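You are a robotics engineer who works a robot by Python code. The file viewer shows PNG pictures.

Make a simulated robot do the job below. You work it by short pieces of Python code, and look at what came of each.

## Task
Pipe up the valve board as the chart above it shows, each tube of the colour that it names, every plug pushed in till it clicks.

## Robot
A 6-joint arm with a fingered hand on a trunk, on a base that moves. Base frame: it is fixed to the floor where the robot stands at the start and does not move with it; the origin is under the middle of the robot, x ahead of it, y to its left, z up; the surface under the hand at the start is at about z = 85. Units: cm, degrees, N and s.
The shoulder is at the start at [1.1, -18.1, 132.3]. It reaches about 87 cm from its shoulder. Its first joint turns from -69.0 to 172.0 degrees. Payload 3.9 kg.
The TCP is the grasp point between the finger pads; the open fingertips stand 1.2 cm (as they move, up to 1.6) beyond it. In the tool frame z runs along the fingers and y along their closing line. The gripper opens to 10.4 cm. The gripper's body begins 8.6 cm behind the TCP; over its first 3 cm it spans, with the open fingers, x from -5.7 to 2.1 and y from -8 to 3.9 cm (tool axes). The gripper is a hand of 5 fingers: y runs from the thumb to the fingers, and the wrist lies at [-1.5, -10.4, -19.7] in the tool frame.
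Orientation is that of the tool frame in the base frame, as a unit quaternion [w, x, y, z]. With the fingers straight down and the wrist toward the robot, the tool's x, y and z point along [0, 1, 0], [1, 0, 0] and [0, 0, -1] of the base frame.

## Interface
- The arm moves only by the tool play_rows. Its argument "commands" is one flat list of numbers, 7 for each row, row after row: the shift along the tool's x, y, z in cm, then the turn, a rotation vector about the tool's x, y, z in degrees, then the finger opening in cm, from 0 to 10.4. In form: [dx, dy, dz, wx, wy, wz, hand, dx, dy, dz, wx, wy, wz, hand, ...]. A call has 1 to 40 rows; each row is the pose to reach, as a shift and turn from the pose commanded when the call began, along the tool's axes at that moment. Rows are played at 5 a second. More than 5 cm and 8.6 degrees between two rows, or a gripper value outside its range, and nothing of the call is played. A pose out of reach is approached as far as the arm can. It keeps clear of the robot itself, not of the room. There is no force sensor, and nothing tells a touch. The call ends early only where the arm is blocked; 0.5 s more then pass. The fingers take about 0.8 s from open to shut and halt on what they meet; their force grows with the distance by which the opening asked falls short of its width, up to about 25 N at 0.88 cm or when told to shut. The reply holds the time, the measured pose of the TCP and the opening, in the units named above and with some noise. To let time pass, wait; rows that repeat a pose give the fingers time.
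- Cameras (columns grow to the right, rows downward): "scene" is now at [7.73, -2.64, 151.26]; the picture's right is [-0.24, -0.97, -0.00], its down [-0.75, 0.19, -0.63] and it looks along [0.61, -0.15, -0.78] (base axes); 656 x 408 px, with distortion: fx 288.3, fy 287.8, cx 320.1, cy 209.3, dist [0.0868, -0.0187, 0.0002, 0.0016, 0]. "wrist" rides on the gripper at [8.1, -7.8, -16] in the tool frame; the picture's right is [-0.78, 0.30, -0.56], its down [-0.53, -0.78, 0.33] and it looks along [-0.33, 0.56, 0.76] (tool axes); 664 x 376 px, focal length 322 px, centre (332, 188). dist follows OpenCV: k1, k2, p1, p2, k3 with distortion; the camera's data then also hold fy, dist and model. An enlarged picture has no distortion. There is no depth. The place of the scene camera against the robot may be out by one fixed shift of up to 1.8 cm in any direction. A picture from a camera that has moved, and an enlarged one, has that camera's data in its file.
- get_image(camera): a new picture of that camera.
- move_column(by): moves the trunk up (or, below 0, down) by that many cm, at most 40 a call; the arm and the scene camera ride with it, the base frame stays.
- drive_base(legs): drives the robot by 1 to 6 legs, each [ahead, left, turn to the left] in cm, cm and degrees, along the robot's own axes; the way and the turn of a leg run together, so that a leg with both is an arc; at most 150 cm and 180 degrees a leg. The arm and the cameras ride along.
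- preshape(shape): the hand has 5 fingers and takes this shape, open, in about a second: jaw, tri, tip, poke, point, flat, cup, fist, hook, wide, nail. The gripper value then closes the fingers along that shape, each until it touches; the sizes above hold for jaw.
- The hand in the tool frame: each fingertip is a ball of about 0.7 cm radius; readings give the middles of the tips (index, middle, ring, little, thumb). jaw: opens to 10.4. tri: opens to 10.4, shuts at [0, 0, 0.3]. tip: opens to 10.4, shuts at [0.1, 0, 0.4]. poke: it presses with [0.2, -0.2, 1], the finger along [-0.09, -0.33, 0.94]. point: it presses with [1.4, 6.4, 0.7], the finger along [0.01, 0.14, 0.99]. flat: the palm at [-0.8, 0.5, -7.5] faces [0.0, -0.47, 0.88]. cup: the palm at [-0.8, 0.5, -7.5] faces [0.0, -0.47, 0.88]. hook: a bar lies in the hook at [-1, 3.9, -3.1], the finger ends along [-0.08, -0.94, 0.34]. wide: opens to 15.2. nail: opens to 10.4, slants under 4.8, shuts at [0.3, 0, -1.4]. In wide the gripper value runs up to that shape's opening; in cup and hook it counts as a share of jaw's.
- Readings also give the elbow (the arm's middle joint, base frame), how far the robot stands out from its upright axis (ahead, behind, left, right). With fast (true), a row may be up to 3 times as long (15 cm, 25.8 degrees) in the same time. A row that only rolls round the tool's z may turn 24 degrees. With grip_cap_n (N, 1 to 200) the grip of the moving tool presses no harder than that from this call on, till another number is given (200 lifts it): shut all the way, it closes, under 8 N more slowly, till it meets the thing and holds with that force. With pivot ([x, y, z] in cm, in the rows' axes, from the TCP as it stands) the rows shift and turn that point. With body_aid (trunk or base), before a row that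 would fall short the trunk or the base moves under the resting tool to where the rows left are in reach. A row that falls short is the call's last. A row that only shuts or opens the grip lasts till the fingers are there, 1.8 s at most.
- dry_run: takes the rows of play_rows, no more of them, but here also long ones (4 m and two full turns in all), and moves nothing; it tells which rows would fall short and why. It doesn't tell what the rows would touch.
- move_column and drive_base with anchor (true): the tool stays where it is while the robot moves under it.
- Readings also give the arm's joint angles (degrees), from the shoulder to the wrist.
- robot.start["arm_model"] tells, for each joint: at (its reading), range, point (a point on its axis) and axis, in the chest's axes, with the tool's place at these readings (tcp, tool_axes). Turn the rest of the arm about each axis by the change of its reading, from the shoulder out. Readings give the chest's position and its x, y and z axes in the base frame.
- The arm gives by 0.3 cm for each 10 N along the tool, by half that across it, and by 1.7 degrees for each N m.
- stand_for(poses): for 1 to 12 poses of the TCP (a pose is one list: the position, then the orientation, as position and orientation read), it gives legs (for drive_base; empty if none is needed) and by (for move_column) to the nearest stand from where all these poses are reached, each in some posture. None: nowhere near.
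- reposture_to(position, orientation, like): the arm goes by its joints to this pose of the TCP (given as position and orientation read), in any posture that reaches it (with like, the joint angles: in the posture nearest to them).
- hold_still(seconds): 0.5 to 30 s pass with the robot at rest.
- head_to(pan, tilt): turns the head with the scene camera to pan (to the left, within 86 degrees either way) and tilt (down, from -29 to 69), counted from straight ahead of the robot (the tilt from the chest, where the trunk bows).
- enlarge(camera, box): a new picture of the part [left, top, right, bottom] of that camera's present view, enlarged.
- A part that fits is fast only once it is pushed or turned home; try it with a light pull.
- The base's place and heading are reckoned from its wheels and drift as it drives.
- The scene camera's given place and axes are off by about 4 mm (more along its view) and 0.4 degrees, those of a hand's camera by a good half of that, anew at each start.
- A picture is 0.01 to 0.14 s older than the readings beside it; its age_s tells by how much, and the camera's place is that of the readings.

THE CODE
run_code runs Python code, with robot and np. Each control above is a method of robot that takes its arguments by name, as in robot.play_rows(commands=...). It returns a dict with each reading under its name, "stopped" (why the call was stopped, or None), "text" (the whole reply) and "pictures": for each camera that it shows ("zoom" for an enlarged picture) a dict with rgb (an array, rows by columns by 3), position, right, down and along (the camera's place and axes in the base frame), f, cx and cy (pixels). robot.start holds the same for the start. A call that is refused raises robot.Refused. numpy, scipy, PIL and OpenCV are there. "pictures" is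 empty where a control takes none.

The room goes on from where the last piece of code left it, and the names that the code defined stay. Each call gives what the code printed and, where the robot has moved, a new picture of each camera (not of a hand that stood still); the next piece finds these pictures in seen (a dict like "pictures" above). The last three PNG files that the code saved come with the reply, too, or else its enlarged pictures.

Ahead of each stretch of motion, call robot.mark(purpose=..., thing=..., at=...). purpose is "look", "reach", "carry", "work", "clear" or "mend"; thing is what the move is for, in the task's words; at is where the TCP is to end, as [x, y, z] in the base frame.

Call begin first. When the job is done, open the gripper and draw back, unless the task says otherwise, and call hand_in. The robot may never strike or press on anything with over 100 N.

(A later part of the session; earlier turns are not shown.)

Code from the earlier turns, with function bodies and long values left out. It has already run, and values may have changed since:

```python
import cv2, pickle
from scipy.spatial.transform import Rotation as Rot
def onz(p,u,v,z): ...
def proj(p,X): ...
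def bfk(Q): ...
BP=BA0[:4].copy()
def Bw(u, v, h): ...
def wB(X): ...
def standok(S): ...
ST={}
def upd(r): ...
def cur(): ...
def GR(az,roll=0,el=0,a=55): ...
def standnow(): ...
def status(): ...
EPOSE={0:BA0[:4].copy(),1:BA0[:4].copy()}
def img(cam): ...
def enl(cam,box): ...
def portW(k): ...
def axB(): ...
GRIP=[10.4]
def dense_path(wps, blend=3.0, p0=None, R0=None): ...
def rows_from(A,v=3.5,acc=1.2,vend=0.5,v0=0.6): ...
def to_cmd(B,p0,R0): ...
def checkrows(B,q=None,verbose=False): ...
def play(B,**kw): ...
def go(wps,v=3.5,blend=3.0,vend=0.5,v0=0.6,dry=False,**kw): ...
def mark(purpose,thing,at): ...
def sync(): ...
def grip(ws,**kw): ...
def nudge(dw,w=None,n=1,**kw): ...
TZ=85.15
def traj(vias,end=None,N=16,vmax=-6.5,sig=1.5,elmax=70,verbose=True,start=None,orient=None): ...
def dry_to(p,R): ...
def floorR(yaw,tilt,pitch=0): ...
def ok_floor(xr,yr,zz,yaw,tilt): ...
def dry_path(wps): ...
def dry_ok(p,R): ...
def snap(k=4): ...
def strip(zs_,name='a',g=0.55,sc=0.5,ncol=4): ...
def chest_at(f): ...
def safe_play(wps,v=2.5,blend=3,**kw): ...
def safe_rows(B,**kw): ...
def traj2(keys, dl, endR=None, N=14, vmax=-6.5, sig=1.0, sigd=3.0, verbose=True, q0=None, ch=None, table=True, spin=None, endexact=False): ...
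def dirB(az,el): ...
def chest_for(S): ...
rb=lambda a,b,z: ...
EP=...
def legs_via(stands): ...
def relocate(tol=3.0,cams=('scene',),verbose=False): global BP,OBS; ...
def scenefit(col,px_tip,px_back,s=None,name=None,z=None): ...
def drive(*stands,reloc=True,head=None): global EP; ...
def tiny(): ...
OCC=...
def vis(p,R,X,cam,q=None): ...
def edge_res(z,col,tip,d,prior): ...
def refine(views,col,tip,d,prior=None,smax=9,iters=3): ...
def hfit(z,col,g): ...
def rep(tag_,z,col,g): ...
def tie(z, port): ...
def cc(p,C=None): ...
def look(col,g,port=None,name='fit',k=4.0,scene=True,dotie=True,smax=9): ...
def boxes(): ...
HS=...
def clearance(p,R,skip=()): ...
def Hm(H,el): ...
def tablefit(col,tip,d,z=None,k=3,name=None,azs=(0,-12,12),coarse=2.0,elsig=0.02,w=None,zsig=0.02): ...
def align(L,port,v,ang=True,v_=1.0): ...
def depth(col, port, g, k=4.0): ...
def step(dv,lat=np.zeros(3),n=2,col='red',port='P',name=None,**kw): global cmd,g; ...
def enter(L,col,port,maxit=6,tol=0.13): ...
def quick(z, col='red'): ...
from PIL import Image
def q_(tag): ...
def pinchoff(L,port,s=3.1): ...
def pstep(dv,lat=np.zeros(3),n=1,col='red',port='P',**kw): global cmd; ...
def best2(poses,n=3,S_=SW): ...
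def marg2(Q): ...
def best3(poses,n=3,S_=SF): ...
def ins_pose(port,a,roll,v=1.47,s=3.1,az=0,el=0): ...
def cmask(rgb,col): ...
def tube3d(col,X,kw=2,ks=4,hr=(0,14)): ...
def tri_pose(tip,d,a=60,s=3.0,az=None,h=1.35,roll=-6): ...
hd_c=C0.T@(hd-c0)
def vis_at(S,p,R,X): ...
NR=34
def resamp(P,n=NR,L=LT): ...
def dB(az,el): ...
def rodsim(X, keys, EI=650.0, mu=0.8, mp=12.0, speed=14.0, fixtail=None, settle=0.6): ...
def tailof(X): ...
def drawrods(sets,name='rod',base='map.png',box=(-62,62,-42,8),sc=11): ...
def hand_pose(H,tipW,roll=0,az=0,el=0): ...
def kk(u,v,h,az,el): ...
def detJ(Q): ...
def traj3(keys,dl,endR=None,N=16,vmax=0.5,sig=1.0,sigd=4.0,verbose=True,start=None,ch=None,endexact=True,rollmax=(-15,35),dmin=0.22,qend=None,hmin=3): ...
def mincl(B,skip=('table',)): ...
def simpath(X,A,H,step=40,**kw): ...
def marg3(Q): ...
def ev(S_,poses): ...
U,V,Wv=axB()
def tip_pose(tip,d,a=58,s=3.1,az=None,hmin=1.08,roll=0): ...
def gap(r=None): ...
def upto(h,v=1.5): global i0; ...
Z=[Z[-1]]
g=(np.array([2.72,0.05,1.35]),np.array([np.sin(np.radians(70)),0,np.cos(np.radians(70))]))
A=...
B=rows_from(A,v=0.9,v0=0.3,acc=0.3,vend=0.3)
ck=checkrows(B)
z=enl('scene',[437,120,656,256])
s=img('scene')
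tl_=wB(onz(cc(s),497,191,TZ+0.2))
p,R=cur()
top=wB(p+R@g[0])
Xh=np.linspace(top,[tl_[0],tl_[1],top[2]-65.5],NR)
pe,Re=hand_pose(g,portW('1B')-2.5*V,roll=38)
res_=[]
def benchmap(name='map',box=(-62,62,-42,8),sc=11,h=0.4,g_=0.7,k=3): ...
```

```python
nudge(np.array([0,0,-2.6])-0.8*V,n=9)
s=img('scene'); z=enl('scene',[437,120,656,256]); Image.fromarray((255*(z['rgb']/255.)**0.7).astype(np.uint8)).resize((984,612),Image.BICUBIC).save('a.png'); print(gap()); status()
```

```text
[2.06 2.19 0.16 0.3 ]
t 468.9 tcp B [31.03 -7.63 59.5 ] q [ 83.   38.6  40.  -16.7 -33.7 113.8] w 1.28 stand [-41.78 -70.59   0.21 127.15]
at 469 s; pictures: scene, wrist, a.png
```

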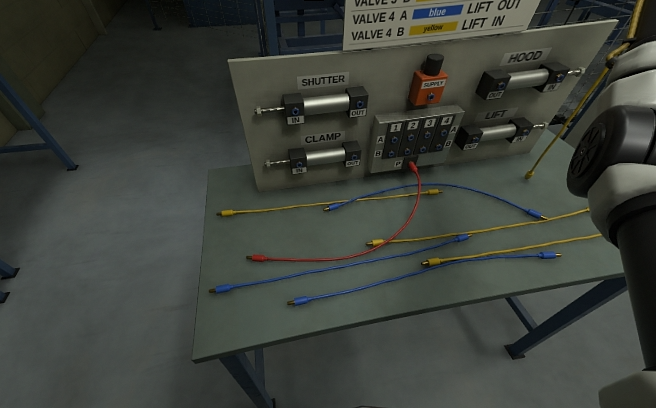

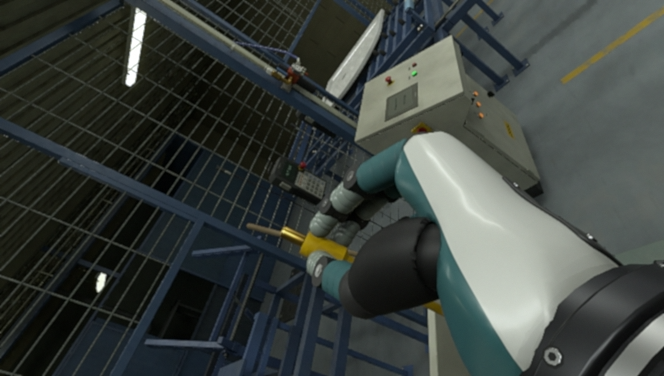

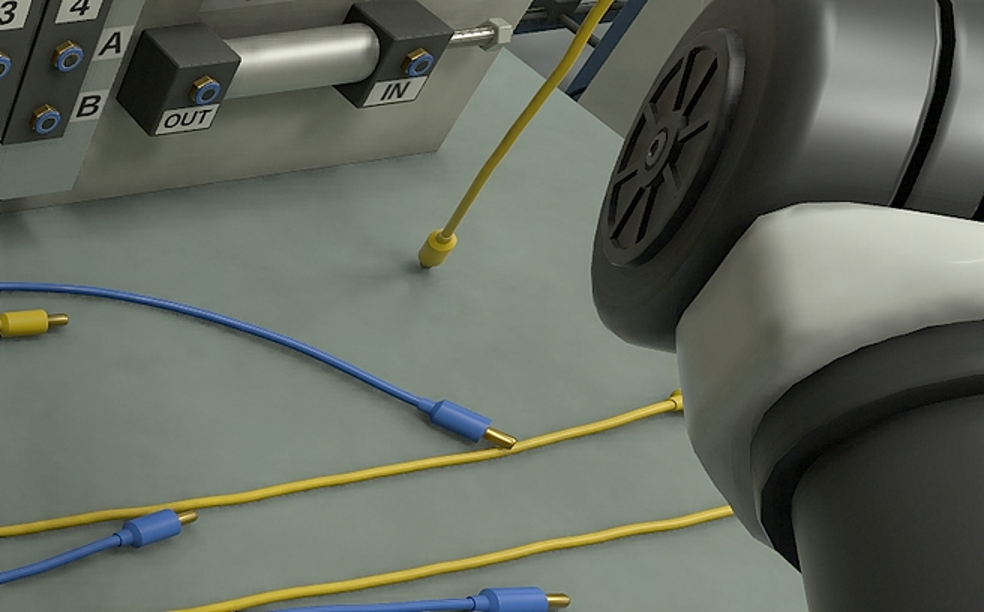

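```python
z=snap(); strip([Z[-1],z],sc=1.0); rep('',z,'yellow',g); print(ST['fingertips'],wB(onz(cc(s),528,179,TZ+0.2)))
```

```text
t 468.9 tip [2.53 0.21 1.69] s 2.77 out 0.42 a 70.1 yaw 1.7 sc 0.63 w 1.28
[[0.77, 1.13, 0.34], [-0.97, 1.26, 0.26], [-2.49, -0.53, -6.49], [-3.66, -0.48, -7.02], [-0.01, -0.93, 0.16]] [35.52 -6.39  0.2 ]
at 469 s; pictures: a.png
```

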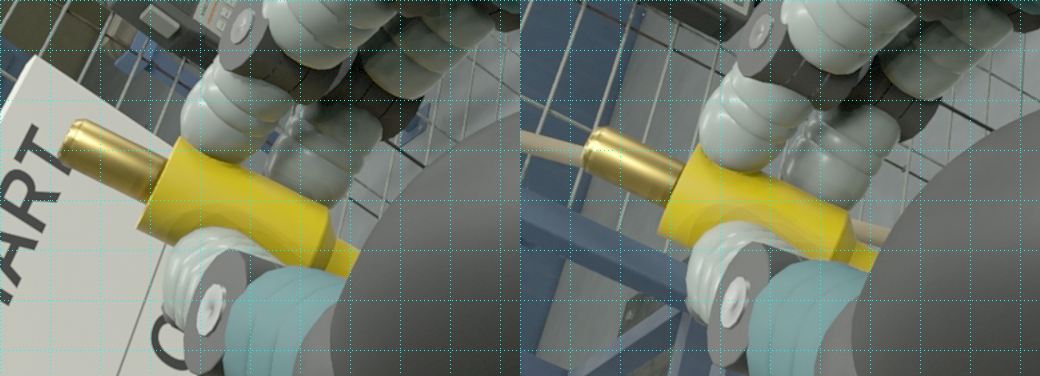

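```python
g=(np.array([2.55,0.2,1.65]),np.array([np.sin(np.radians(70)),0,np.cos(np.radians(70))]))
pe,Re=hand_pose(g,Bw(-11.5,-8.5,3.2),roll=-4,az=0,el=0)
AD=traj3([kk(25,-14,60,-20,70),kk(14,-23,51,-15,64),kk(1,-28,38,-5,52),kk(-8,-25,23,0,32),kk(-11,-15,10,0,10),(pe,V)],g[1],endR=Re,N=18,sigd=4,rollmax=(-20,25),vmax=0.5,verbose=False)
B=rows_from(AD,v=4.2,v0=1.2,acc=1.2,vend=0.7); B[:,7]=0; ck=checkrows(B); print(len(B),ck,mincl(B)); assert ck['margin']>5
mark('mend','yellow tube plug',pe)
r=play(B,grip_cap_n=9); print(gap(),ST['fingertips']); z2=snap(); strip([z,z2],sc=1.0)
```

```text
24 {'margin': 12.7, 'maxstep': 12.1, 'arm_clear': 16.8, 'q': array([ 32.,  -6.,  69., -47., -82.,  98.])} (7.8, 'SHUT', 'cam')
24 rows; err uvh [  7.38 -16.72  22.29] ang 42.72 w 1.1 tcp [ -4.36 -28.2   26.16]
[2.06 2.18 0.16 0.4 ] [[0.81, 1.13, 0.42], [-0.84, 1.25, 0.37], [-2.49, -0.53, -6.49], [-3.66, -0.48, -7.02], [-0.01, -0.93, 0.16]]
at 474 s; pictures: scene, wrist, a.png
```

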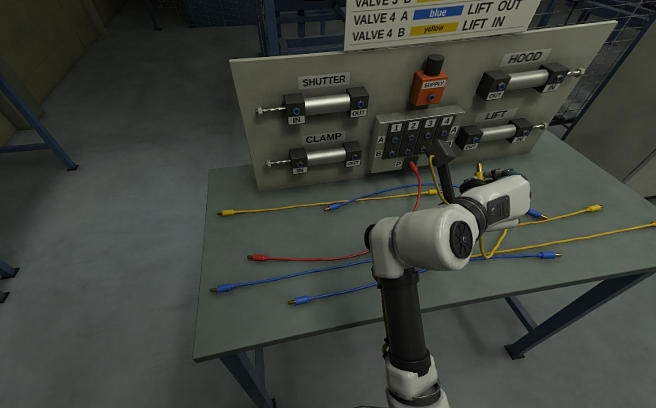

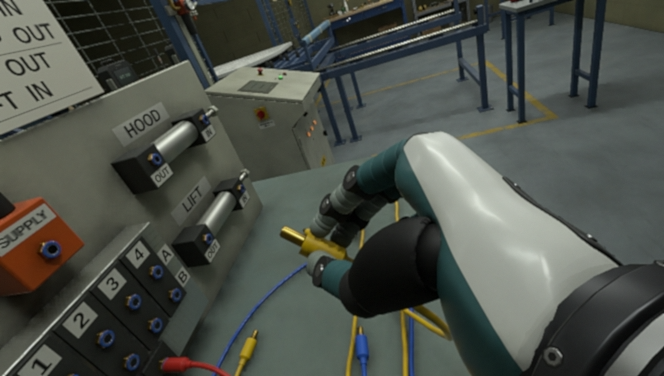

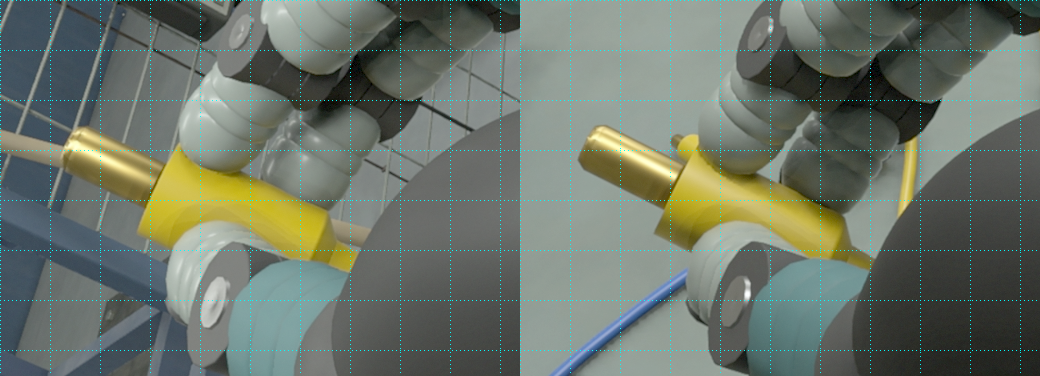

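```python
print(r['text'][:700]); sync(); status()
def dry(B):
    p0,R0=cur(); return robot.dry_run(commands=[float(x) for x in to_cmd(B[:40],p0,R0).ravel()])['text'].split('fingertips at')[0][:500]
pe,Re=hand_pose(g,Bw(-8.5,-8.0,3.2),roll=-4,az=0,el=0)
for ks,rm in (([kk(-4,-19,19,0,25),kk(-7,-12,9,0,8)],(0,25)),([kk(-3,-17,20,0,25),kk(-6,-10,9,0,8)],(5,30))):
    A=traj3(ks+[(pe,V)],g[1],endR=Re,N=10,sigd=4,rollmax=rm,vmax=0.5,verbose=True)
    B=rows_from(A,v=4.0,v0=1.0,vend=0.7); B[:,7]=0; print(dry(B))
```

```text
clock: 473.4
position: [44.91, -20.13, 111.31]
orientation: [0.14, 0.857, 0.035, 0.495]
grip_width: 1.1
shape: tri
fingertips: [[0.81, 1.13, 0.42], [-0.84, 1.25, 0.37], [-2.49, -0.53, -6.49], [-3.66, -0.48, -7.02], [-0.01, -0.93, 0.16]]
joint angles: [7.1, -3.3, 0.0, 126.4, -63.8, -76.6, 99.5]
elbow: [6.78, -6.86, 94.44]
out of reach, approached as far as the arm can: row 16 (row 16: the arm would meet the robot's body; short by 4.4 cm and 7.0 degrees)
joints allow a turn about the tool's z of: [50.0, -70.0]
trunk travel left (down, up): [-37.5, 8.3]
robot x, y, heading: [-4.43, 7.49, 12.4]
stands out: [44.0, 31.5, 29.3, 41.4]
chest position: [-6.65, 6.64, 127.11]
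chest axes: [[0.9769, 0.212
t 473.4 tcp B [ -4.47 -27.97  26.2 ] q [  7.1  -3.3 126.4 -63.8 -76.6  99.5] w 1.1 stand [-41.78 -70.59   0.21 127.11]
[ -4. -28.  26.] az -4 el 39 roll -16 [  7.  -2. 126. -63. -77. 101.] det -0.51
[ -5. -24.  21.] az -6 el 33 roll -4 [ 10.   4. 123. -43. -86. 101.] det -0.59
[ -5. -21.  17.] az -3 el 23 roll -1 [ 14.   7. 115. -34. -88.  97.] det -0.76
[ -6. -18.  12.] az -1 el 15 roll 0 [ 19.   5. 103. -32. -88.  94.] det -1.04
[ -7. -14.   8.] az -1 el 7 roll 0 [ 25.   2.  87. -36. -85.  94.] det -1.37
[ -9. -11.   4.] az 0 el 0 roll -4 [ 33.  -2.  67. -43. -81.  97.] det -1.57
every row is in reach

[ -4. -28.  26.] az -4 el 39 roll -16 [  7.  -2. 126. -63. -77. 101.] det -0.51
[ -5. -23.  22.] az -8 el 34 roll 0 [ 12.   7. 123. -38. -89. 103.] det -0.59
[ -4. -20.  18.] az -3 el 24 roll 3 [ 17.  12. 114. -24. -92. 100.] det -0.76
[ -4. -16.  13.] az -1 el 16 roll 5 [ 22.  10. 102. -22. -90.  96.] det -1.04
[ -6. -13.   9.] az -1 el 9 roll 4 [ 28.   5.  86. -29. -86.  95.] det -1.37
[ -9. -11.   4.] az 0 el 0 roll -4 [ 33.  -2.  67. -43. -81.  97.] det -1.57
every row is in reach
at 474 s; pictures: scene, wrist
```

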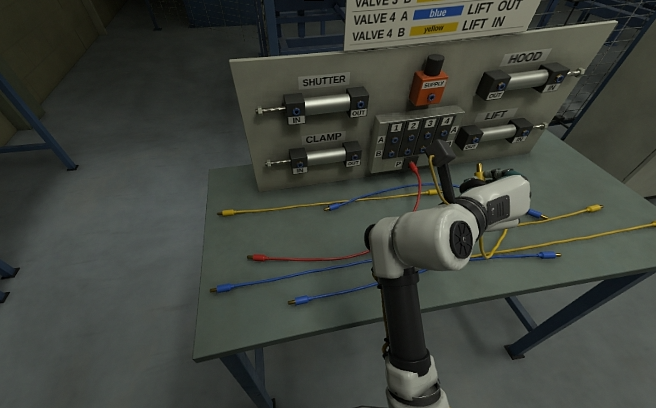

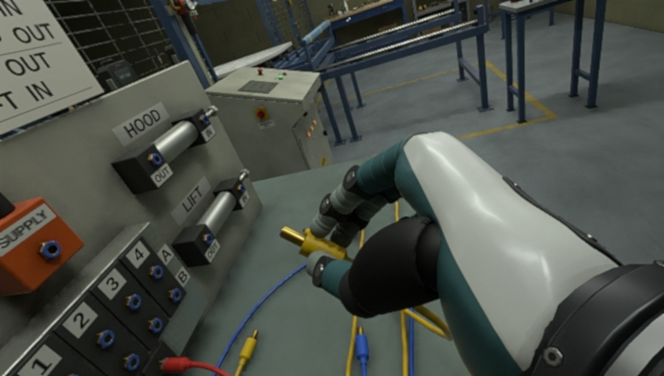

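```python
Re=GR(0,-5,0,78); pe=Bw(-8.3,-11.3,2.6)
A=traj3([kk(-3,-17,20,0,25),kk(-6,-10,9,0,6),(pe,Re@g[1])],g[1],endR=Re,N=10,sigd=4,rollmax=(0,30),vmax=0.5,verbose=False)
B=rows_from(A,v=4.0,v0=1.0,vend=0.7); B[:,7]=0; print(mincl(B))
r=safe_rows(B); print(gap()); z=snap(); strip([z2,z],sc=1.0)
```

```text
(5.6, 'SHUT', 'cam')
11 rows; err uvh [ 0.24 -0.47 -0.15] ang 0.45 w 0.01 tcp [ -8.06 -11.77   2.45]
[0.64 0.69 0.2  0.4 ]
at 477 s; pictures: scene, wrist, a.png
```

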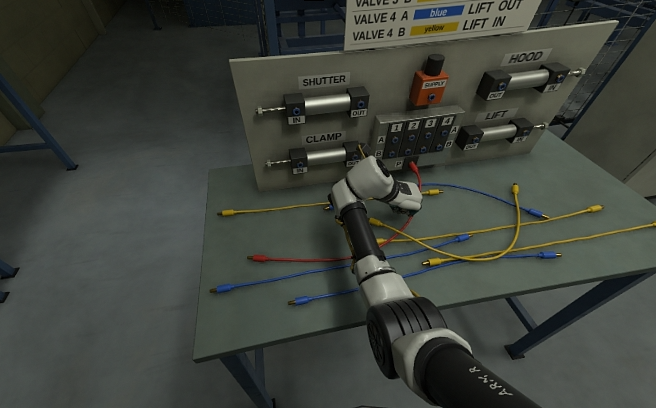

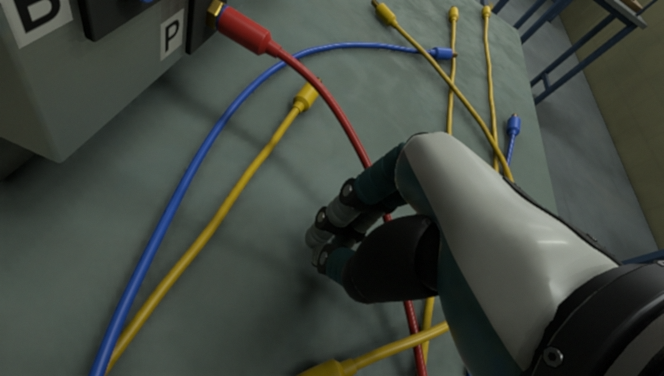

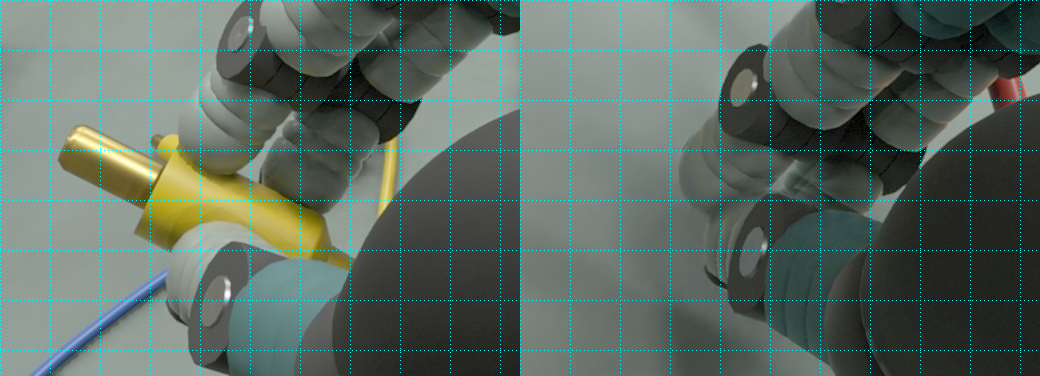

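```python
for port,rolls in (('1B',(15,22,27,66,72,80)),('2B',(10,52,60,70)),('3B',(32,40,50,60)),('4B',(22,30,36,70)),('1A',(22,28,62,70)),('2A',(12,48,55,65))):
    for roll in rolls:
        p,R=ins_pose(port,76,roll,v=1.6); cl=clearance(p,R,skip=('port'+port,)); p,R=ins_pose(port,76,roll,v=-0.4)
        print(port,roll,cl,[vis_at(S,p,R,portW(port)-0.7*V) for S in [(-41.8,-70.6,0,127),(-41.8,-70.6,12,135),(-30,-66,12,135)]])
benchmap()
```

```text
1B 15 [(0.4, 'board', 'cam'), (1.1, 'port2A', 6)] [(-7.1, 1, 25), (-9.9, 1, 31), (-7.5, 1, 17)]
1B 22 [(0.4, 'board', 'cam'), (1.1, 'port1A', 1)] [(-5.4, 15, 24), (-4.9, 1, 30), (-11.6, 1, 16)]
1B 27 [(0.0, 'supply', 'cam'), (0.4, 'board', 'cam')] [(-2.4, 15, 21), (-1.3, 1, 30), (-8.1, 1, 15)]
1B 66 [(0.4, 'board', 'cam'), (0.8, 'supply', 'cam')] [(-0.2, 0, -99), (2.6, 0, -99), (1.1, 0, 25)]
1B 72 [(0.4, 'board', 'cam'), (0.9, 'port3B', 7)] [(1.8, 0, -99), (4.2, 0, -99), (1.8, 0, 27)]
1B 80 [(0.0, 'manifold', 'cam'), (0.4, 'board', 'cam')] [(5.1, 0, -99), (7.2, 0, -99), (3.7, 0, 28)]
2B 10 [(0.4, 'board', 'cam'), (1.1, 'port3A', 6)] [(-8.6, 1, 19), (-10.4, 1, 32), (-6.6, 1, 20)]
2B 52 [(0.4, 'board', 'cam'), (1.0, 'port2A', 1)] [(-1.1, 0, -99), (2.2, 0, -99), (2.5, 0, 21)]
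2B 60 [(0.4, 'board', 'cam'), (1.0, 'port2A', 1)] [(0.3, 0, -99), (3.1, 0, -99), (1.9, 0, 24)]
2B 70 [(0.0, 'HOOD', 'cam'), (0.4, 'board', 'cam')] [(3.5, 0, -99), (5.6, 0, -99), (3.0, 0, 26)]
3B 32 [(0.0, 'supply', 'cam'), (0.4, 'board', 'cam')] [(1.7, 0, -99), (2.3, 16, -99), (1.3, 1, 20)]
3B 40 [(0.4, 'board', 'cam'), (1.0, 'port3A', 1)] [(0.3, 0, -99), (3.6, 16, -99), (5.2, 0, 21)]
3B 50 [(0.4, 'board', 'cam'), (1.0, 'port3A', 1)] [(0.3, 0, -99), (3.4, 0, -99), (3.2, 0, 23)]
3B 60 [(0.0, 'HOOD', 'cam'), (0.3, 'portHOOD_OUT', 'cam')] [(2.4, 0, -99), (4.8, 0, -99), (3.0, 0, 25)]
4B 22 [(0.4, 'board', 'cam'), (0.4, 'supply', 'cam')] [(0.2, 15, -99), (0.2, 16, -99), (-3.2, 1, 22)]
4B 30 [(0.4, 'board', 'cam'), (1.0, 'port4A', 1)] [(2.4, 16, -99), (1.5, 16, -99), (2.6, 1, 23)]
4B 36 [(0.4, 'board', 'cam'), (1.0, 'port4A', 1)] [(1.7, 0, -99), (2.4, 16, -99), (6.4, 0, 23)]
4B 70 [(0.0, 'HOOD', 'cam'), (0.4, 'board', 'cam')] [(7.7, 16, -99), (6.1, 16, -99), (6.6, 0, -99)]
1A 22 [(0.4, 'chart', 'cam'), (0.7, 'board', 'cam')] [(-5.4, 15, 23), (-3.4, 1, 23), (-9.7, 1, 9)]
1A 28 [(0.4, 'chart', 'cam'), (0.7, 'board', 'cam')] [(-1.6, 15, 23), (0.7, 15, 22), (-6.0, 1, 9)]
1A 62 [(0.0, 'supply', 'cam'), (0.4, 'board', 'cam')] [(-2.3, 0, -99), (0.6, 0, -99), (-1.0, 0, 18)]
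1A 70 [(0.4, 'board', 'cam'), (1.0, 'port3A', 7)] [(0.5, 0, -99), (2.8, 0, -99), (-0.3, 0, 22)]
2A 12 [(0.4, 'chart', 'cam'), (0.6, 'board', 'cam')] [(-7.7, 15, 23), (-8.1, 1, 28), (-9.4, 1, 13)]
2A 48 [(0.4, 'board', 'cam'), (0.4, 'chart', 'cam')] [(-2.8, 0, -99), (0.7, 0, -99), (1.0, 0, 14)]
2A 55 [(0.4, 'board', 'cam'), (1.1, 'chart', 'cam')] [(-1.8, 0, -99), (1.1, 0, -99), (0.1, 0, 17)]
2A 65 [(0.4, 'board', 'cam'), (1.2, 'port3A', 6)] [(1.2, 0, -99), (3.3, 0, -99), (0.6, 0, 20)]
at 477 s; pictures: map.png
```

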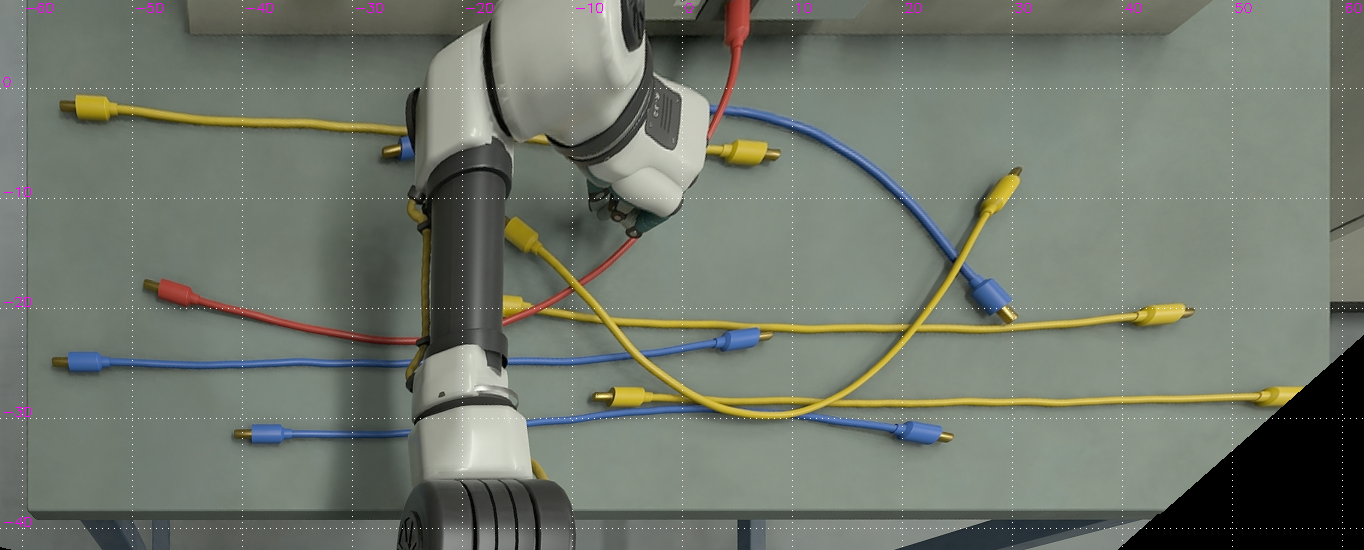

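```python
def marg3(Q):
    return np.minimum.reduce([marg2(Q),(-detJ(Q)[0]-0.15)*100,np.maximum(Q[:,1]+2,Q[:,0]-22)+5])
def visQ(S_,Q,port,p,R):
    X=portW(port)-0.6*V; out=[]; pp,RR,pts,axs=bfk(Q); Sp0=p+OCC[:,:3]@R.T; r0=OCC[:,3].copy(); r0[12]=6.0; r0[0]=0.85
    for S,jp,ax in zip(S_,pts,axs):
        c,C=chest_for(S); cam=c+C@hd_c; d=cam-X; d/=np.linalg.norm(d); jp=c+jp@C.T; ax=ax@C.T; w0=jp[3]+ax[3]*((jp[4]-jp[3])@ax[3])
        Sp=np.vstack([Sp0,[w0,w0-7*ax[3],w0-14*ax[3],(jp[2]+w0)/2,jp[2]]]); r=np.r_[r0,6,4,4.5,4.5,6.5]
        t=np.clip((Sp-X)@d,0.1,None); out.append(np.degrees(np.arctan2(np.linalg.norm(Sp-X-t[:,None]*d,axis=1)-r,t)).min())
    return np.array(out)
def portscore(S_,port,rolls,a=76,a2=62):
    out=[]
    for roll in rolls:
        p,R=ins_pose(port,a,roll,v=-0.4); M,QQ=ev(S_,[(wB(p),0,roll,0,a),(wB(p)+[0,2.5,0],0,roll,0,a2)]); out.append((M.min(0),visQ(S_,QQ[0],port,p,R)))
    return np.array(out)
SG=np.array([S for S in [(u,v,h,z) for u in range(-44,-7,4) for v in (-60.5,-65,-70.5) for h in range(-6,31,6) for z in (127,135)] if standok(S)],float); print(len(SG))
M,_=ev(SG,[(np.array([-15,-13.5,1]),45,-5,0,78),(np.array([28.5,-10,1]),-30,-5,0,78)])
P1=portscore(SG,'1B',(22,68,74)); P2=portscore(SG,'HOOD_IN',(20,30,40,50))
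def sc_(P): s=np.minimum(P[:,0]/4,P[:,1]+1); return s.max(0),s.argmax(0)
s1,i1_=sc_(P1); s2,i2_=sc_(P2); tot=np.minimum.reduce([M[0]/4,M[1]/4,s1,s2])
for i in np.argsort(-tot)[:8]: print(SG[i],M[:,i].round(0),'1B',i1_[i],P1[i1_[i],:,i].round(1),'HOOD_IN',i2_[i],P2[i2_[i],:,i].round(1))
tot=np.minimum(M[0]/4,s1)
for i in np.argsort(-tot)[:4]: print('first',SG[i],M[:,i].round(0),'1B',i1_[i],P1[i1_[i],:,i].round(1))
tot=np.minimum(M[1]/4,s2)
for i in np.argsort(-tot)[:4]: print('second',SG[i],M[:,i].round(0),i2_[i],P2[i2_[i],:,i].round(1))
```

```text
350
[ -8.  -70.5  24.  135. ] [ 4. 19.] 1B 1 [23.7  1.9] HOOD_IN 3 [13.5  1.8]
[-12.  -70.5  24.  135. ] [-0. 13.] 1B 1 [29.3  1.1] HOOD_IN 1 [14.1  2.6]
[-24. -65.  18. 135.] [-3. 15.] 1B 2 [33.1  4.1] HOOD_IN 0 [21.2  4.1]
[ -8.  -70.5  24.  127. ] [ 3. 10.] 1B 1 [19.4 -2. ] HOOD_IN 3 [3.3 1.1]
[-12.  -70.5  24.  127. ] [ 2. 13.] 1B 0 [ 5.3 -2.3] HOOD_IN 2 [6.6 0.6]
[-12.  -70.5  18.  127. ] [ 1. 18.] 1B 0 [ 9.6 -2.4] HOOD_IN 2 [12.   0.1]
[-24. -65.  18. 127.] [-6. 20.] 1B 2 [28.1  0.7] HOOD_IN 0 [14.3  2.8]
[-28.  -60.5  12.  135. ] [-6. 22.] 1B 2 [30.3  7.5] HOOD_IN 0 [21.6  4.5]
first [-36.  -70.5  30.  135. ] [ 31. -61.] 1B 2 [33.3  6.4]
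first [-36.  -70.5  24.  135. ] [ 24. -61.] 1B 2 [25.1  6.1]
first [-32.  -70.5  30.  135. ] [ 25. -58.] 1B 2 [40.6  4.7]
first [-40.  -70.5  24.  127. ] [ 37. -60.] 1B 2 [22.7  6.6]
second [-28.  -60.5  12.  135. ] [-6. 22.] 0 [21.6  4.5]
second [-24.  -60.5   6.  135. ] [-51.  22.] 1 [17.5  7.2]
second [-28.  -60.5   6.  127. ] [-51.  26.] 0 [19.9  3.3]
second [-24.  -60.5  12.  135. ] [-12.  31.] 2 [16.5  8.5]
at 477 s; pictures: none, as the robot has not moved
```

```python
HS=np.vstack([HS[:27],[[0,-1.5,0.2,0.9],[0,-2.6,-2.5,1.1],[-0.3,-3.4,-5.5,1.7],[-1,-3.5,-8.5,2.2],[0.85,1.3,0.3,0.75],[0.85,3.2,-2,0.9],[0.6,3.3,-5,1.1],[0.5,1.5,-8,2],[-1.5,-2,-11,3.5],[-1.5,-6,-14,4.2],[4.5,-9,-17,1.5],[-1.5,-10.4,-19.7,7],[-0.85,1.3,0.3,0.75],[-0.85,3.2,-2,0.9],[-1,3.3,-5,1.1],[-2.7,1.8,-3.6,0.9],[-4.3,1.5,-4.6,0.9],[-4.5,1.5,-8,1.3]]])
for a in (76,62):
    for roll in (68,74,80): print(a,roll,clearance(*ins_pose('1B',a,roll,v=1.6 if a<70 else 0.9),skip=('port1B',)))
Ss=np.array([[-41.8+5.8*f,-70.6,28*f,135] for f in np.linspace(0,1,5)])
for ps in [(np.array([-8,-11.8,10.5]),0,-5,0,78),(np.array([-13.5,-15,9]),45,-5,0,78),(np.array([-12,-15,10]),35,5,0,70)]:
    M,QQ=ev(Ss,[ps]); print(M.round(0),QQ[0,[0,-1]].round(0))
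print(ST['trunk travel left (down, up)'])
```

```text
76 68 [(1.1, 'board', 'cam'), (1.3, 'supply', 'cam')]
76 74 [(1.0, 'portP', 14), (1.1, 'board', 'cam')]
76 80 [(0.3, 'manifold', 'cam'), (0.4, 'portP', 6)]
62 68 [(1.1, 'manifold', 4), (1.2, 'port2B', 5)]
62 74 [(1.0, 'portP', 6), (1.1, 'manifold', 4)]
62 80 [(0.5, 'portP', 6), (1.1, 'manifold', 4)]
[[19. 14. 19. 15.  9.]] [[  36.   -1.   58.  -43.  -84.   95.]
 [  12.   27.   87.  -17. -106.  110.]]
[[ 7. 14. 21. 29. 34.]] [[ 18.   0.  88. -22. -68.  50.]
 [-10.  32. 110.  -9. -81.  88.]]
[[13. 20. 29. 33. 30.]] [[ 20.   6.  90. -11. -76.  62.]
 [-16.  45. 113.   8. -80. 110.]]
[-37.5, 8.3]
at 477 s; pictures: none, as the robot has not moved
```

```python
def drive(*stands,reloc=True,head=None,anchor=False):
    global EP,U,V,Wv
    kw={'anchor':True} if anchor else {}
    r=upd(robot.drive_base(legs=legs_via(stands),**kw)); EP+=1; EPOSE[EP]=BP.copy()
    if head: upd(robot.head_to(pan=head[0],tilt=head[1]))
    sync()
    if reloc: relocate()
    U,V,Wv=axB(); print('stand',standnow())
mark('reach','yellow tube plug',Bw(-14.5,-13.5,1))
upd(robot.move_column(by=7.8))
drive((-36,-70.5,28),anchor=True,head=(-36,48)); status(); tiny()
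```

```text
shift [-0.02 -0.13] -0.1 n 15 res 0.02
stand [-36.16 -70.48  27.71 134.8 ]
t 484.7 tcp B [ -7.94 -11.87  10.25] q [  12.    25.7   88.8  -18.9 -107.2  109.4] w 0.01 stand [-36.16 -70.48  27.71 134.8 ]
at 485 s; pictures: scene, wrist
```

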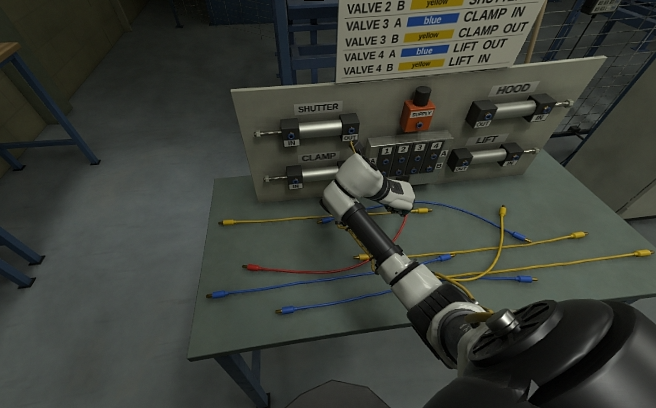

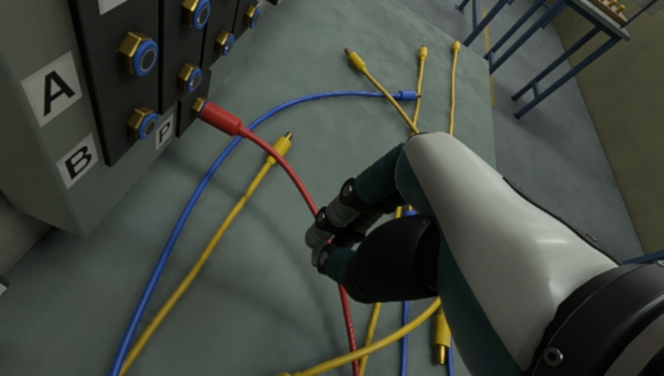

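```python
def DL(a): return np.array([np.sin(np.radians(a)),0,np.cos(np.radians(a))])
def approach(col,tip,d,vias=(),a=78,az=None,w0=None,hh=2.9,w1=3.3,v=4.0,N=12,run=True,rollmax=(-20,60),sigd=20,sig=2.5,vmax=1.0,thing=None,roll=-5):
    pg,Rg=tri_pose(tip,d,a=a,h=hh,roll=roll,s=2.95,az=az)
    A=traj3(list(vias)+[(pg+[0,0,3.5],Rg@DL(a))],DL(a),endR=Rg,N=N,sigd=sigd,sig=sig,rollmax=rollmax,vmax=vmax,verbose=not run)
    A2=dense_path([(pg,Rg,0)],blend=0,p0=A[-1,:3],R0=Rg)[1:]
    if A2[0,3:7]@A[-1,3:7]<0: A2[:,3:7]*=-1
    A=np.vstack([A,A2]); A[:,7]=np.interp(np.arange(len(A)),[0,len(A)*0.5],[GRIP[0],w1])
    B=rows_from(A,v=v,vend=0.4); B[:,7]=np.round(B[:,7],2); ck=checkrows(B); cl=mincl(B); print(len(B),ck,cl)
    if not run: return B
    assert ck['margin']>2 and cl[0]>0.5 and ck['arm_clear']>7.5
    mark('reach',thing or col+' tube plug',pg-[0,0,hh-1]); safe_rows(B)
    t_,d_,sc=tablefit(col,tip,d,name='fit',k=3.5,elsig=0.05,zsig=0.03); return t_,d_,sc
def grab(col,tip,d,a=78,az=None,h=0.88,roll=-5,s=2.95):
    p,R=cur(); pg,Rg=tri_pose(tip,d,a=a,h=h,roll=roll,s=s,az=az); dl_=R.T@(pg-p); rv=np.degrees(Rot.from_matrix(R.T@Rg).as_rotvec()); lat=pg-p; lat[2]=0; lat=R.T@lat; n=max(1,int(np.ceil(np.linalg.norm(rv)/8)))
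    rows=[[*(lat*i/n+0.25*(dl_-lat)*i/n),*(rv*i/n),2.9] for i in range(1,n+1)]+[[*(lat+f_*(dl_-lat)),*rv,w_] for f_,w_ in ((0.6,2.5),(0.85,2.2),(1,1.9))]
    r=upd(robot.play_rows(commands=[float(x) for row in rows for x in row],grip_cap_n=12)); GRIP[0]=1.9; sync(); hh=(wB(np.array(r['position']))[2]+wB(cur()[0])[2])/2
    print('down',round(hh,2),gap())
    if hh>h+0.24: nudge([0,0,h+0.1-hh]); print('more',wB(cur()[0])[2].round(2),gap())
    for cap in (10,18,24):
        r=grip([0],grip_cap_n=cap); print(cap,gap(),r['grip_width'],wB(np.array(r['position']))[2].round(2))
        if gap()[:2].mean()<2.56: break
    sync(); p,R=cur(); tl=R.T@(tip-p); dl=R.T@d; return (np.array([tl[0],0,tl[2]]),DL(a))
def liftoff(cap=12,hs=(0.2,0.45,0.8,1.3)):
    p,R=cur(); r=upd(robot.play_rows(commands=[float(x) for h in hs for x in [*(R.T@np.array([0,0,h])),0,0,0,0]],grip_cap_n=cap)); print('lift',gap(),r['grip_width'])
tY,dY,sc=approach('yellow',Bw(-17,-11.6,0.75),dirB(48,0),w1=3.3)
```

```text
11 {'margin': 9.8, 'maxstep': 4.7, 'arm_clear': 20.3, 'q': array([ -7.,  24.,  98., -15., -70.,  83.])} (4.7, 'portSHUT_OUT', 'cam')
11 rows; err uvh [ 0.09 -0.03  0.03] ang 0.2 w 3.14 tcp [-14.68 -13.68   2.93]
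plug [-16.82 -11.85   0.68] az 46.9 el -3.0 score 0.74
at 488 s; pictures: scene, wrist, fit.png
```

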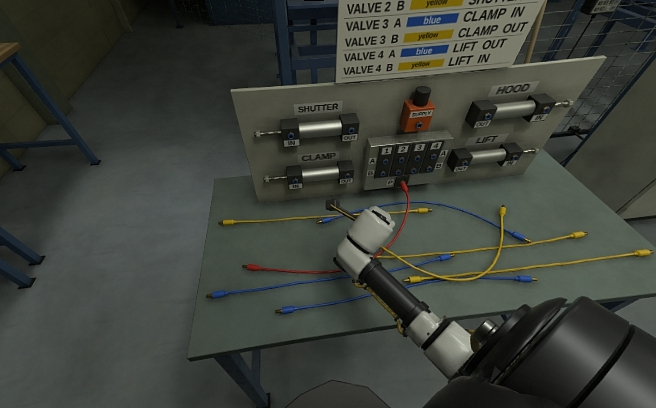

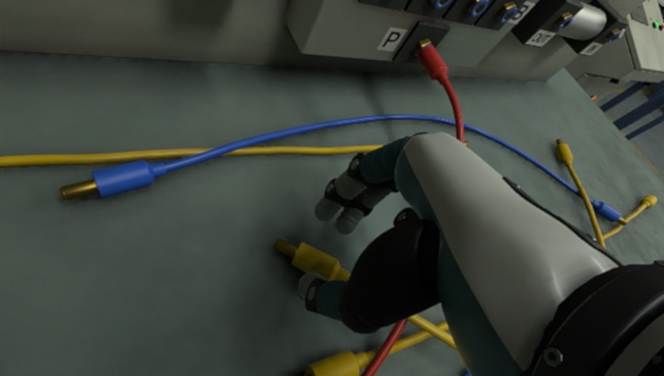

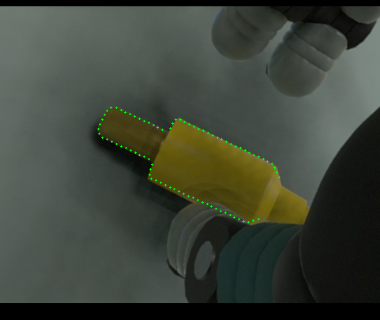

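```python
g=grab('yellow',tY,dY); Z=[snap()]
mark('carry','yellow tube plug to port 1B',portW('1B')-4*V)
liftoff(); Z.append(snap()); print(g); rep('',Z[-1],'yellow',g); strip(Z,sc=0.8)
pe,Re=hand_pose(g,portW('1B')-1.3*V,roll=72)
A=traj3([kk(-14,-9.5,7,30,5),kk(-9,-5,12,8,3),(pe,V)],g[1],endR=Re,N=14,sigd=4,rollmax=(-10,75),vmax=3.5)
B=rows_from(A,v=3.5,vend=0.3); B[:,7]=0; print(len(B),checkrows(B),mincl(B),dry(B))
```

```text
down 1.11 [3.16 3.13 0.23 0.38]
10 [2.69 2.68 0.35 0.45] 0.94 1.16
18 [2.47 2.37 0.24 0.42] 0.93 1.24
lift [2.6  2.61 0.3  0.4 ] 0.93
(array([2.68, 0.  , 1.06]), array([0.98, 0.  , 0.21]))
 t 492.3 tip [ 2.76 -0.11  1.09] s 2.77 out -0.23 a 69.8 yaw -1.2 sc 0.71 w 0.93
[-15. -14.   2.] az 47 el 0 roll -5 [ -7.  23.  97. -17. -69.  85.] det -0.93
[-14. -13.   4.] az 40 el 4 roll 6 [ -6.  32. 100.   2. -76.  92.] det -0.83
[-13. -12.   6.] az 33 el 5 roll 17 [ -4.  41. 101.  21. -80.  99.] det -0.71
[-12. -11.   8.] az 26 el 4 roll 28 [ -2.  49.  98.  38. -81. 105.] det -0.64
[-10. -10.   9.] az 19 el 3 roll 39 [  1.  55.  92.  54. -80. 107.] det -0.62
[-9. -8. 11.] az 12 el 1 roll 50 [  6.  58.  82.  68. -80. 106.] det -0.64
[-8. -6. 12.] az 6 el 0 roll 61 [ 14.  58.  68.  78. -81. 101.] det -0.66
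[-6. -4. 12.] az 0 el 0 roll 72 [ 24.  55.  51.  84. -82.  94.] det -0.56
16 {'margin': 33.3, 'maxstep': 10.0, 'arm_clear': 20.2, 'q': array([ 24.,  56.,  51.,  84., -82.,  94.])} (0.0, 'supply', 'cam') every row is in reach
at 492 s; pictures: scene, wrist, a.png
```

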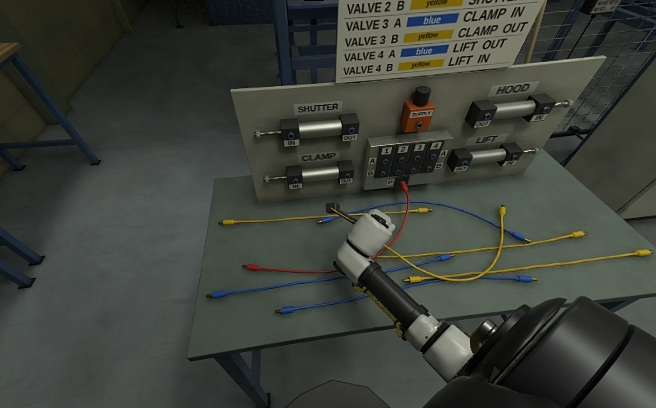

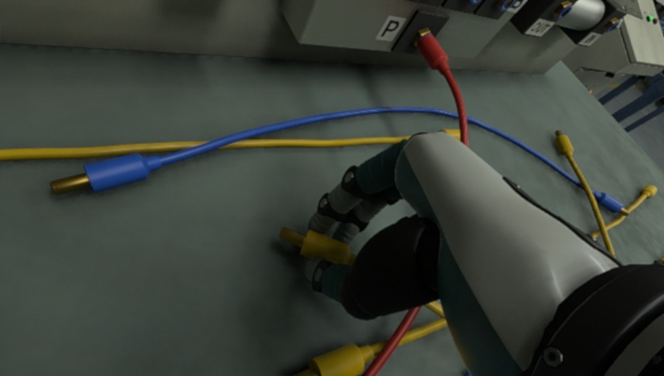

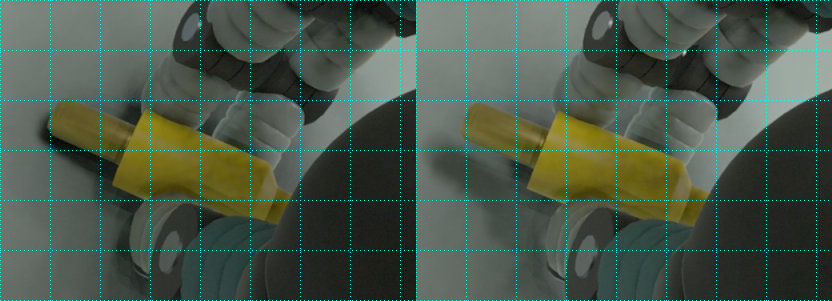

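```python
p,R=cur(); sync(); h0=wB(cur()[0])[2]; print(h0)
r=upd(robot.play_rows(commands=[float(x) for h in (1.6,1.15,0.85,0.72,0.72) for x in [*(R.T@np.array([0,0,h-h0])),0,0,0,0]],grip_cap_n=4)); print(gap(),wB(np.array(r['position']))); Z=[Z[-1],snap()]
r=grip([0],grip_cap_n=16); print(gap(),wB(np.array(r['position'])))
liftoff(cap=12,hs=(0.25,0.55,0.9,1.5)); Z.append(snap()); strip(Z,sc=0.7)
for z in Z: rep('',z,'yellow',g)
```

```text
2.0642549810779087
[2.78 2.71 0.36 0.42] [-14.61 -13.8    1.17]
[2.72 2.47 0.3  0.44] [-14.62 -13.79   1.14]
lift [2.55 2.49 0.34 0.42] 0.83
 t 495.4 tip [ 2.76 -0.11  1.09] s 2.77 out -0.23 a 69.8 yaw -1.2 sc 0.71 w 0.83
 t 495.4 tip [ 2.94 -0.37  0.68] s 2.86 out -0.44 a 74.7 yaw -3.4 sc 0.77 w 0.83
 t 495.4 tip [ 2.81 -0.24  0.94] s 2.66 out -0.83 a 60.4 yaw 2.0 sc 0.74 w 0.83
at 495 s; pictures: scene, wrist, a.png
```

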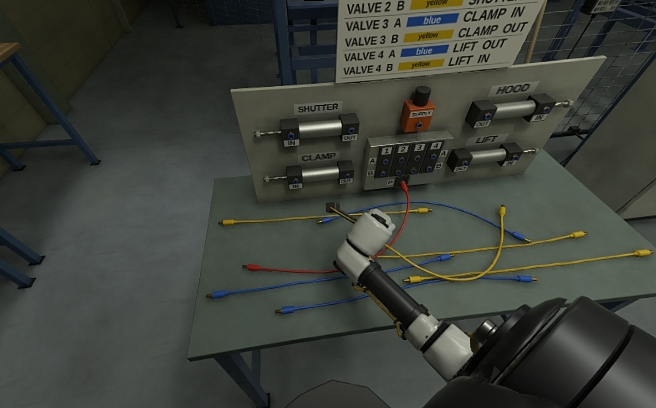

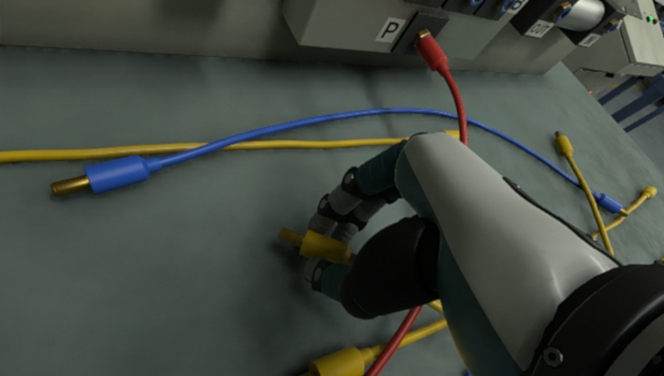

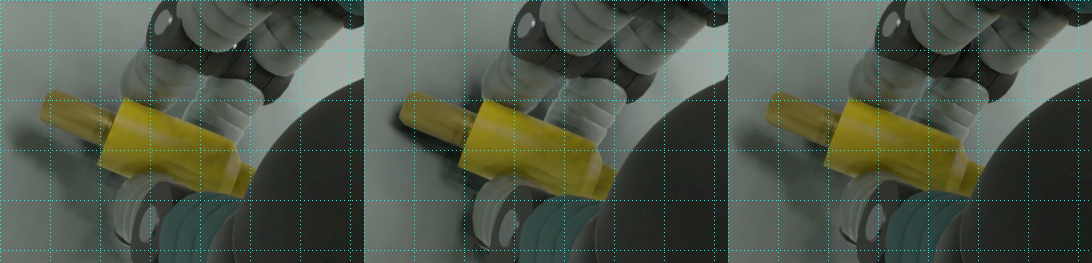

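```python
def carry_rows(H,port,roll,keys,vpre=-6.5,vend=-1.2,N=14,v=3.6,rollmax=None,verbose=False,sigd=4,vmax=1.5,el=0):
    pe,Re=hand_pose(H,portW(port)+vpre*V,roll=roll,el=el)
    A=traj3(list(keys)+[(pe,Re@H[1])],H[1],endR=Re,N=N,sigd=sigd,rollmax=rollmax or (-12,max(roll,20)+3),vmax=vmax,verbose=verbose)
    A2=dense_path([(pe+(vend-vpre)*V,Re,0)],blend=0,p0=A[-1,:3],R0=Re)[1:]
    if A2[0,3:7]@A[-1,3:7]<0: A2[:,3:7]*=-1
    A=np.vstack([A,A2]); B=rows_from(A,v=v,vend=0.3); B[:,7]=0
    print(len(B),checkrows(B),mincl(B,skip=('table','port'+port)),dry(B)[:200]); return B,A
g=(np.array([2.85,-0.1,0.9]),DL(77))
B,A=carry_rows(g,'1B',72,[kk(-14,-11,7,30,6),kk(-10,-9,12,10,4)],verbose=True)
```

```text
[-15. -14.   2.] az 47 el -1 roll -5 [ -7.  23.  97. -16. -69.  85.] det -0.93
[-14. -14.   4.] az 41 el 4 roll 8 [ -8.  34. 101.   6. -74.  93.] det -0.78
[-13. -14.   6.] az 35 el 5 roll 21 [ -9.  45. 103.  27. -75. 102.] det -0.62
[-12. -13.   7.] az 28 el 5 roll 32 [-10.  56. 101.  47. -72. 108.] det -0.51
[-11. -13.   9.] az 21 el 4 roll 43 [-10.  64.  97.  65. -68. 111.] det -0.42
[-10. -12.  11.] az 15 el 2 roll 53 [-10.  69.  91.  81. -65. 110.] det -0.39
[ -9. -11.  12.] az 8 el 1 roll 62 [ -8.  71.  83.  95. -64. 106.] det -0.42
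[-7. -9. 12.] az 0 el 0 roll 72 [ -6.  69.  73. 106. -64. 101.] det -0.48
17 {'margin': 34.8, 'maxstep': 11.8, 'arm_clear': 20.3, 'q': array([ 22.,  56.,  52.,  85., -80.,  95.])} (1.2, 'portP', 6) every row is in reach
at 495 s; pictures: scene, wrist
```

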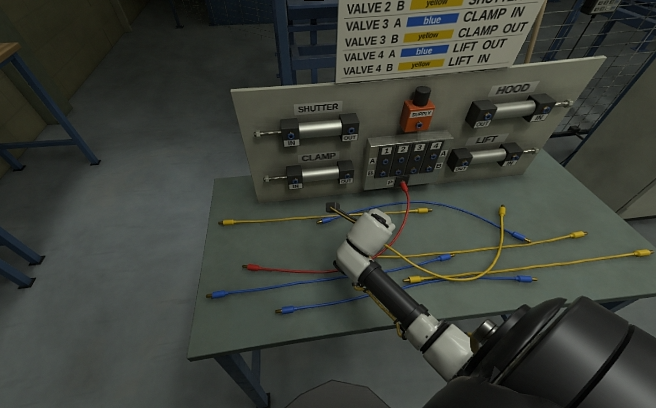

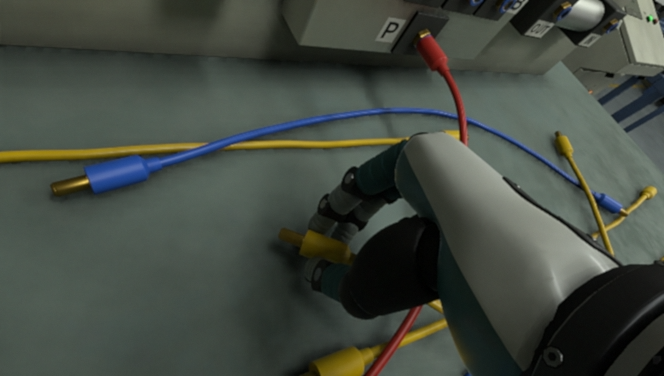

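```python
mark('carry','yellow tube plug to port 1B',B[-1,:3])
r=play(B); print(gap())
L=look('yellow',g,'1B')
```

```text
17 rows; err uvh [0.11 0.02 0.02] ang 0.33 w 0.83 tcp [-6.52 -4.16 11.91]
[2.58 2.52 0.28 0.42]
t 500.0 tool tip [ 2.62 -0.01  1.62] s 2.84 out 0.03 a 64.1 yaw -2.4 pts [54, 35] | rel port [-0.59 -1.07 -0.13] az 12.7 el -1.8 ties [None, ([-0.01, -0.0], 3)]
at 500 s; pictures: scene, wrist, fit.png
```

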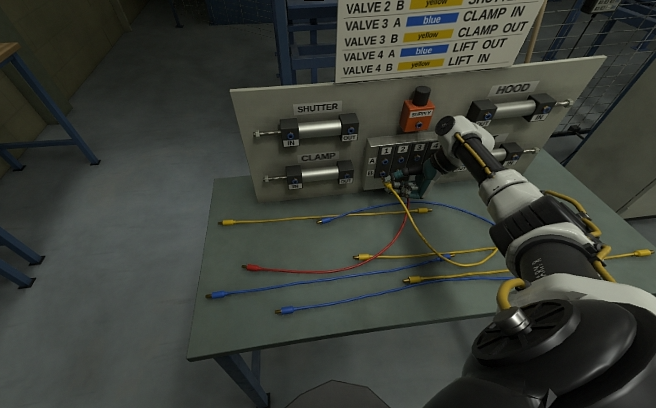

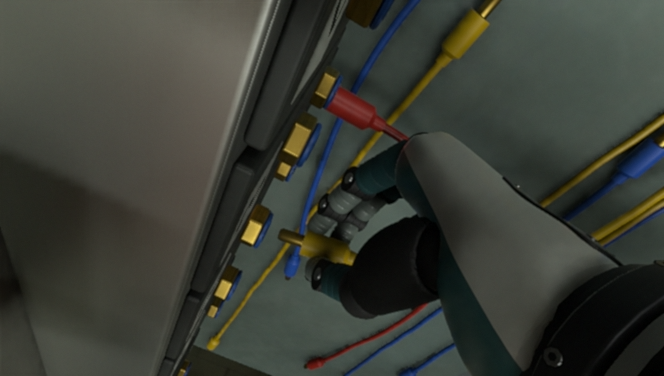

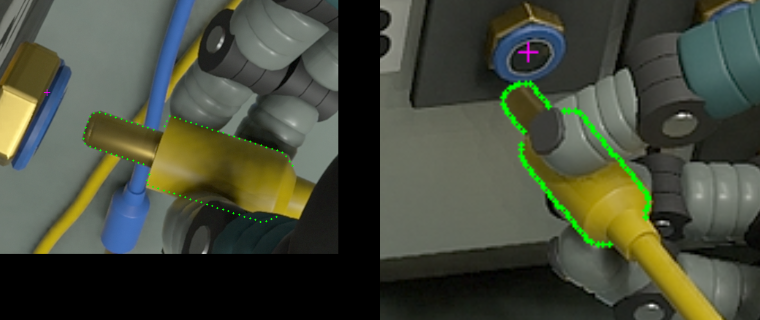

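```python
g=L['H']; pn,Rn=align(L,'1B',-0.45); print(clearance(pn+2*V,Rn,skip=('port1B',)))
go([(pn,Rn,0)],v=2.0,v0=0.6,vend=0.25)
L=look('yellow',g,'1B'); print(gap())
```

```text
[(1.0, 'manifold', 4), (1.3, 'port2B', 5)]
5 rows; err uvh [-0.01 -0.23 -0.35] ang 0.37 w 0.76 tcp [-6.64 -3.74 11.77]
t 502.3 tool tip [2.62 0.08 1.59] s 2.82 out -0.04 a 63.2 yaw -1.7 pts [59, 38] | rel port [-0.02 -0.56 -0.16] az 0.7 el -0.8 ties [([-0.06, 0.05], 2), ([-0.01, -0.01], 3)]
[2.58 2.52 0.28 0.42]
at 502 s; pictures: scene, wrist, fit.png
```

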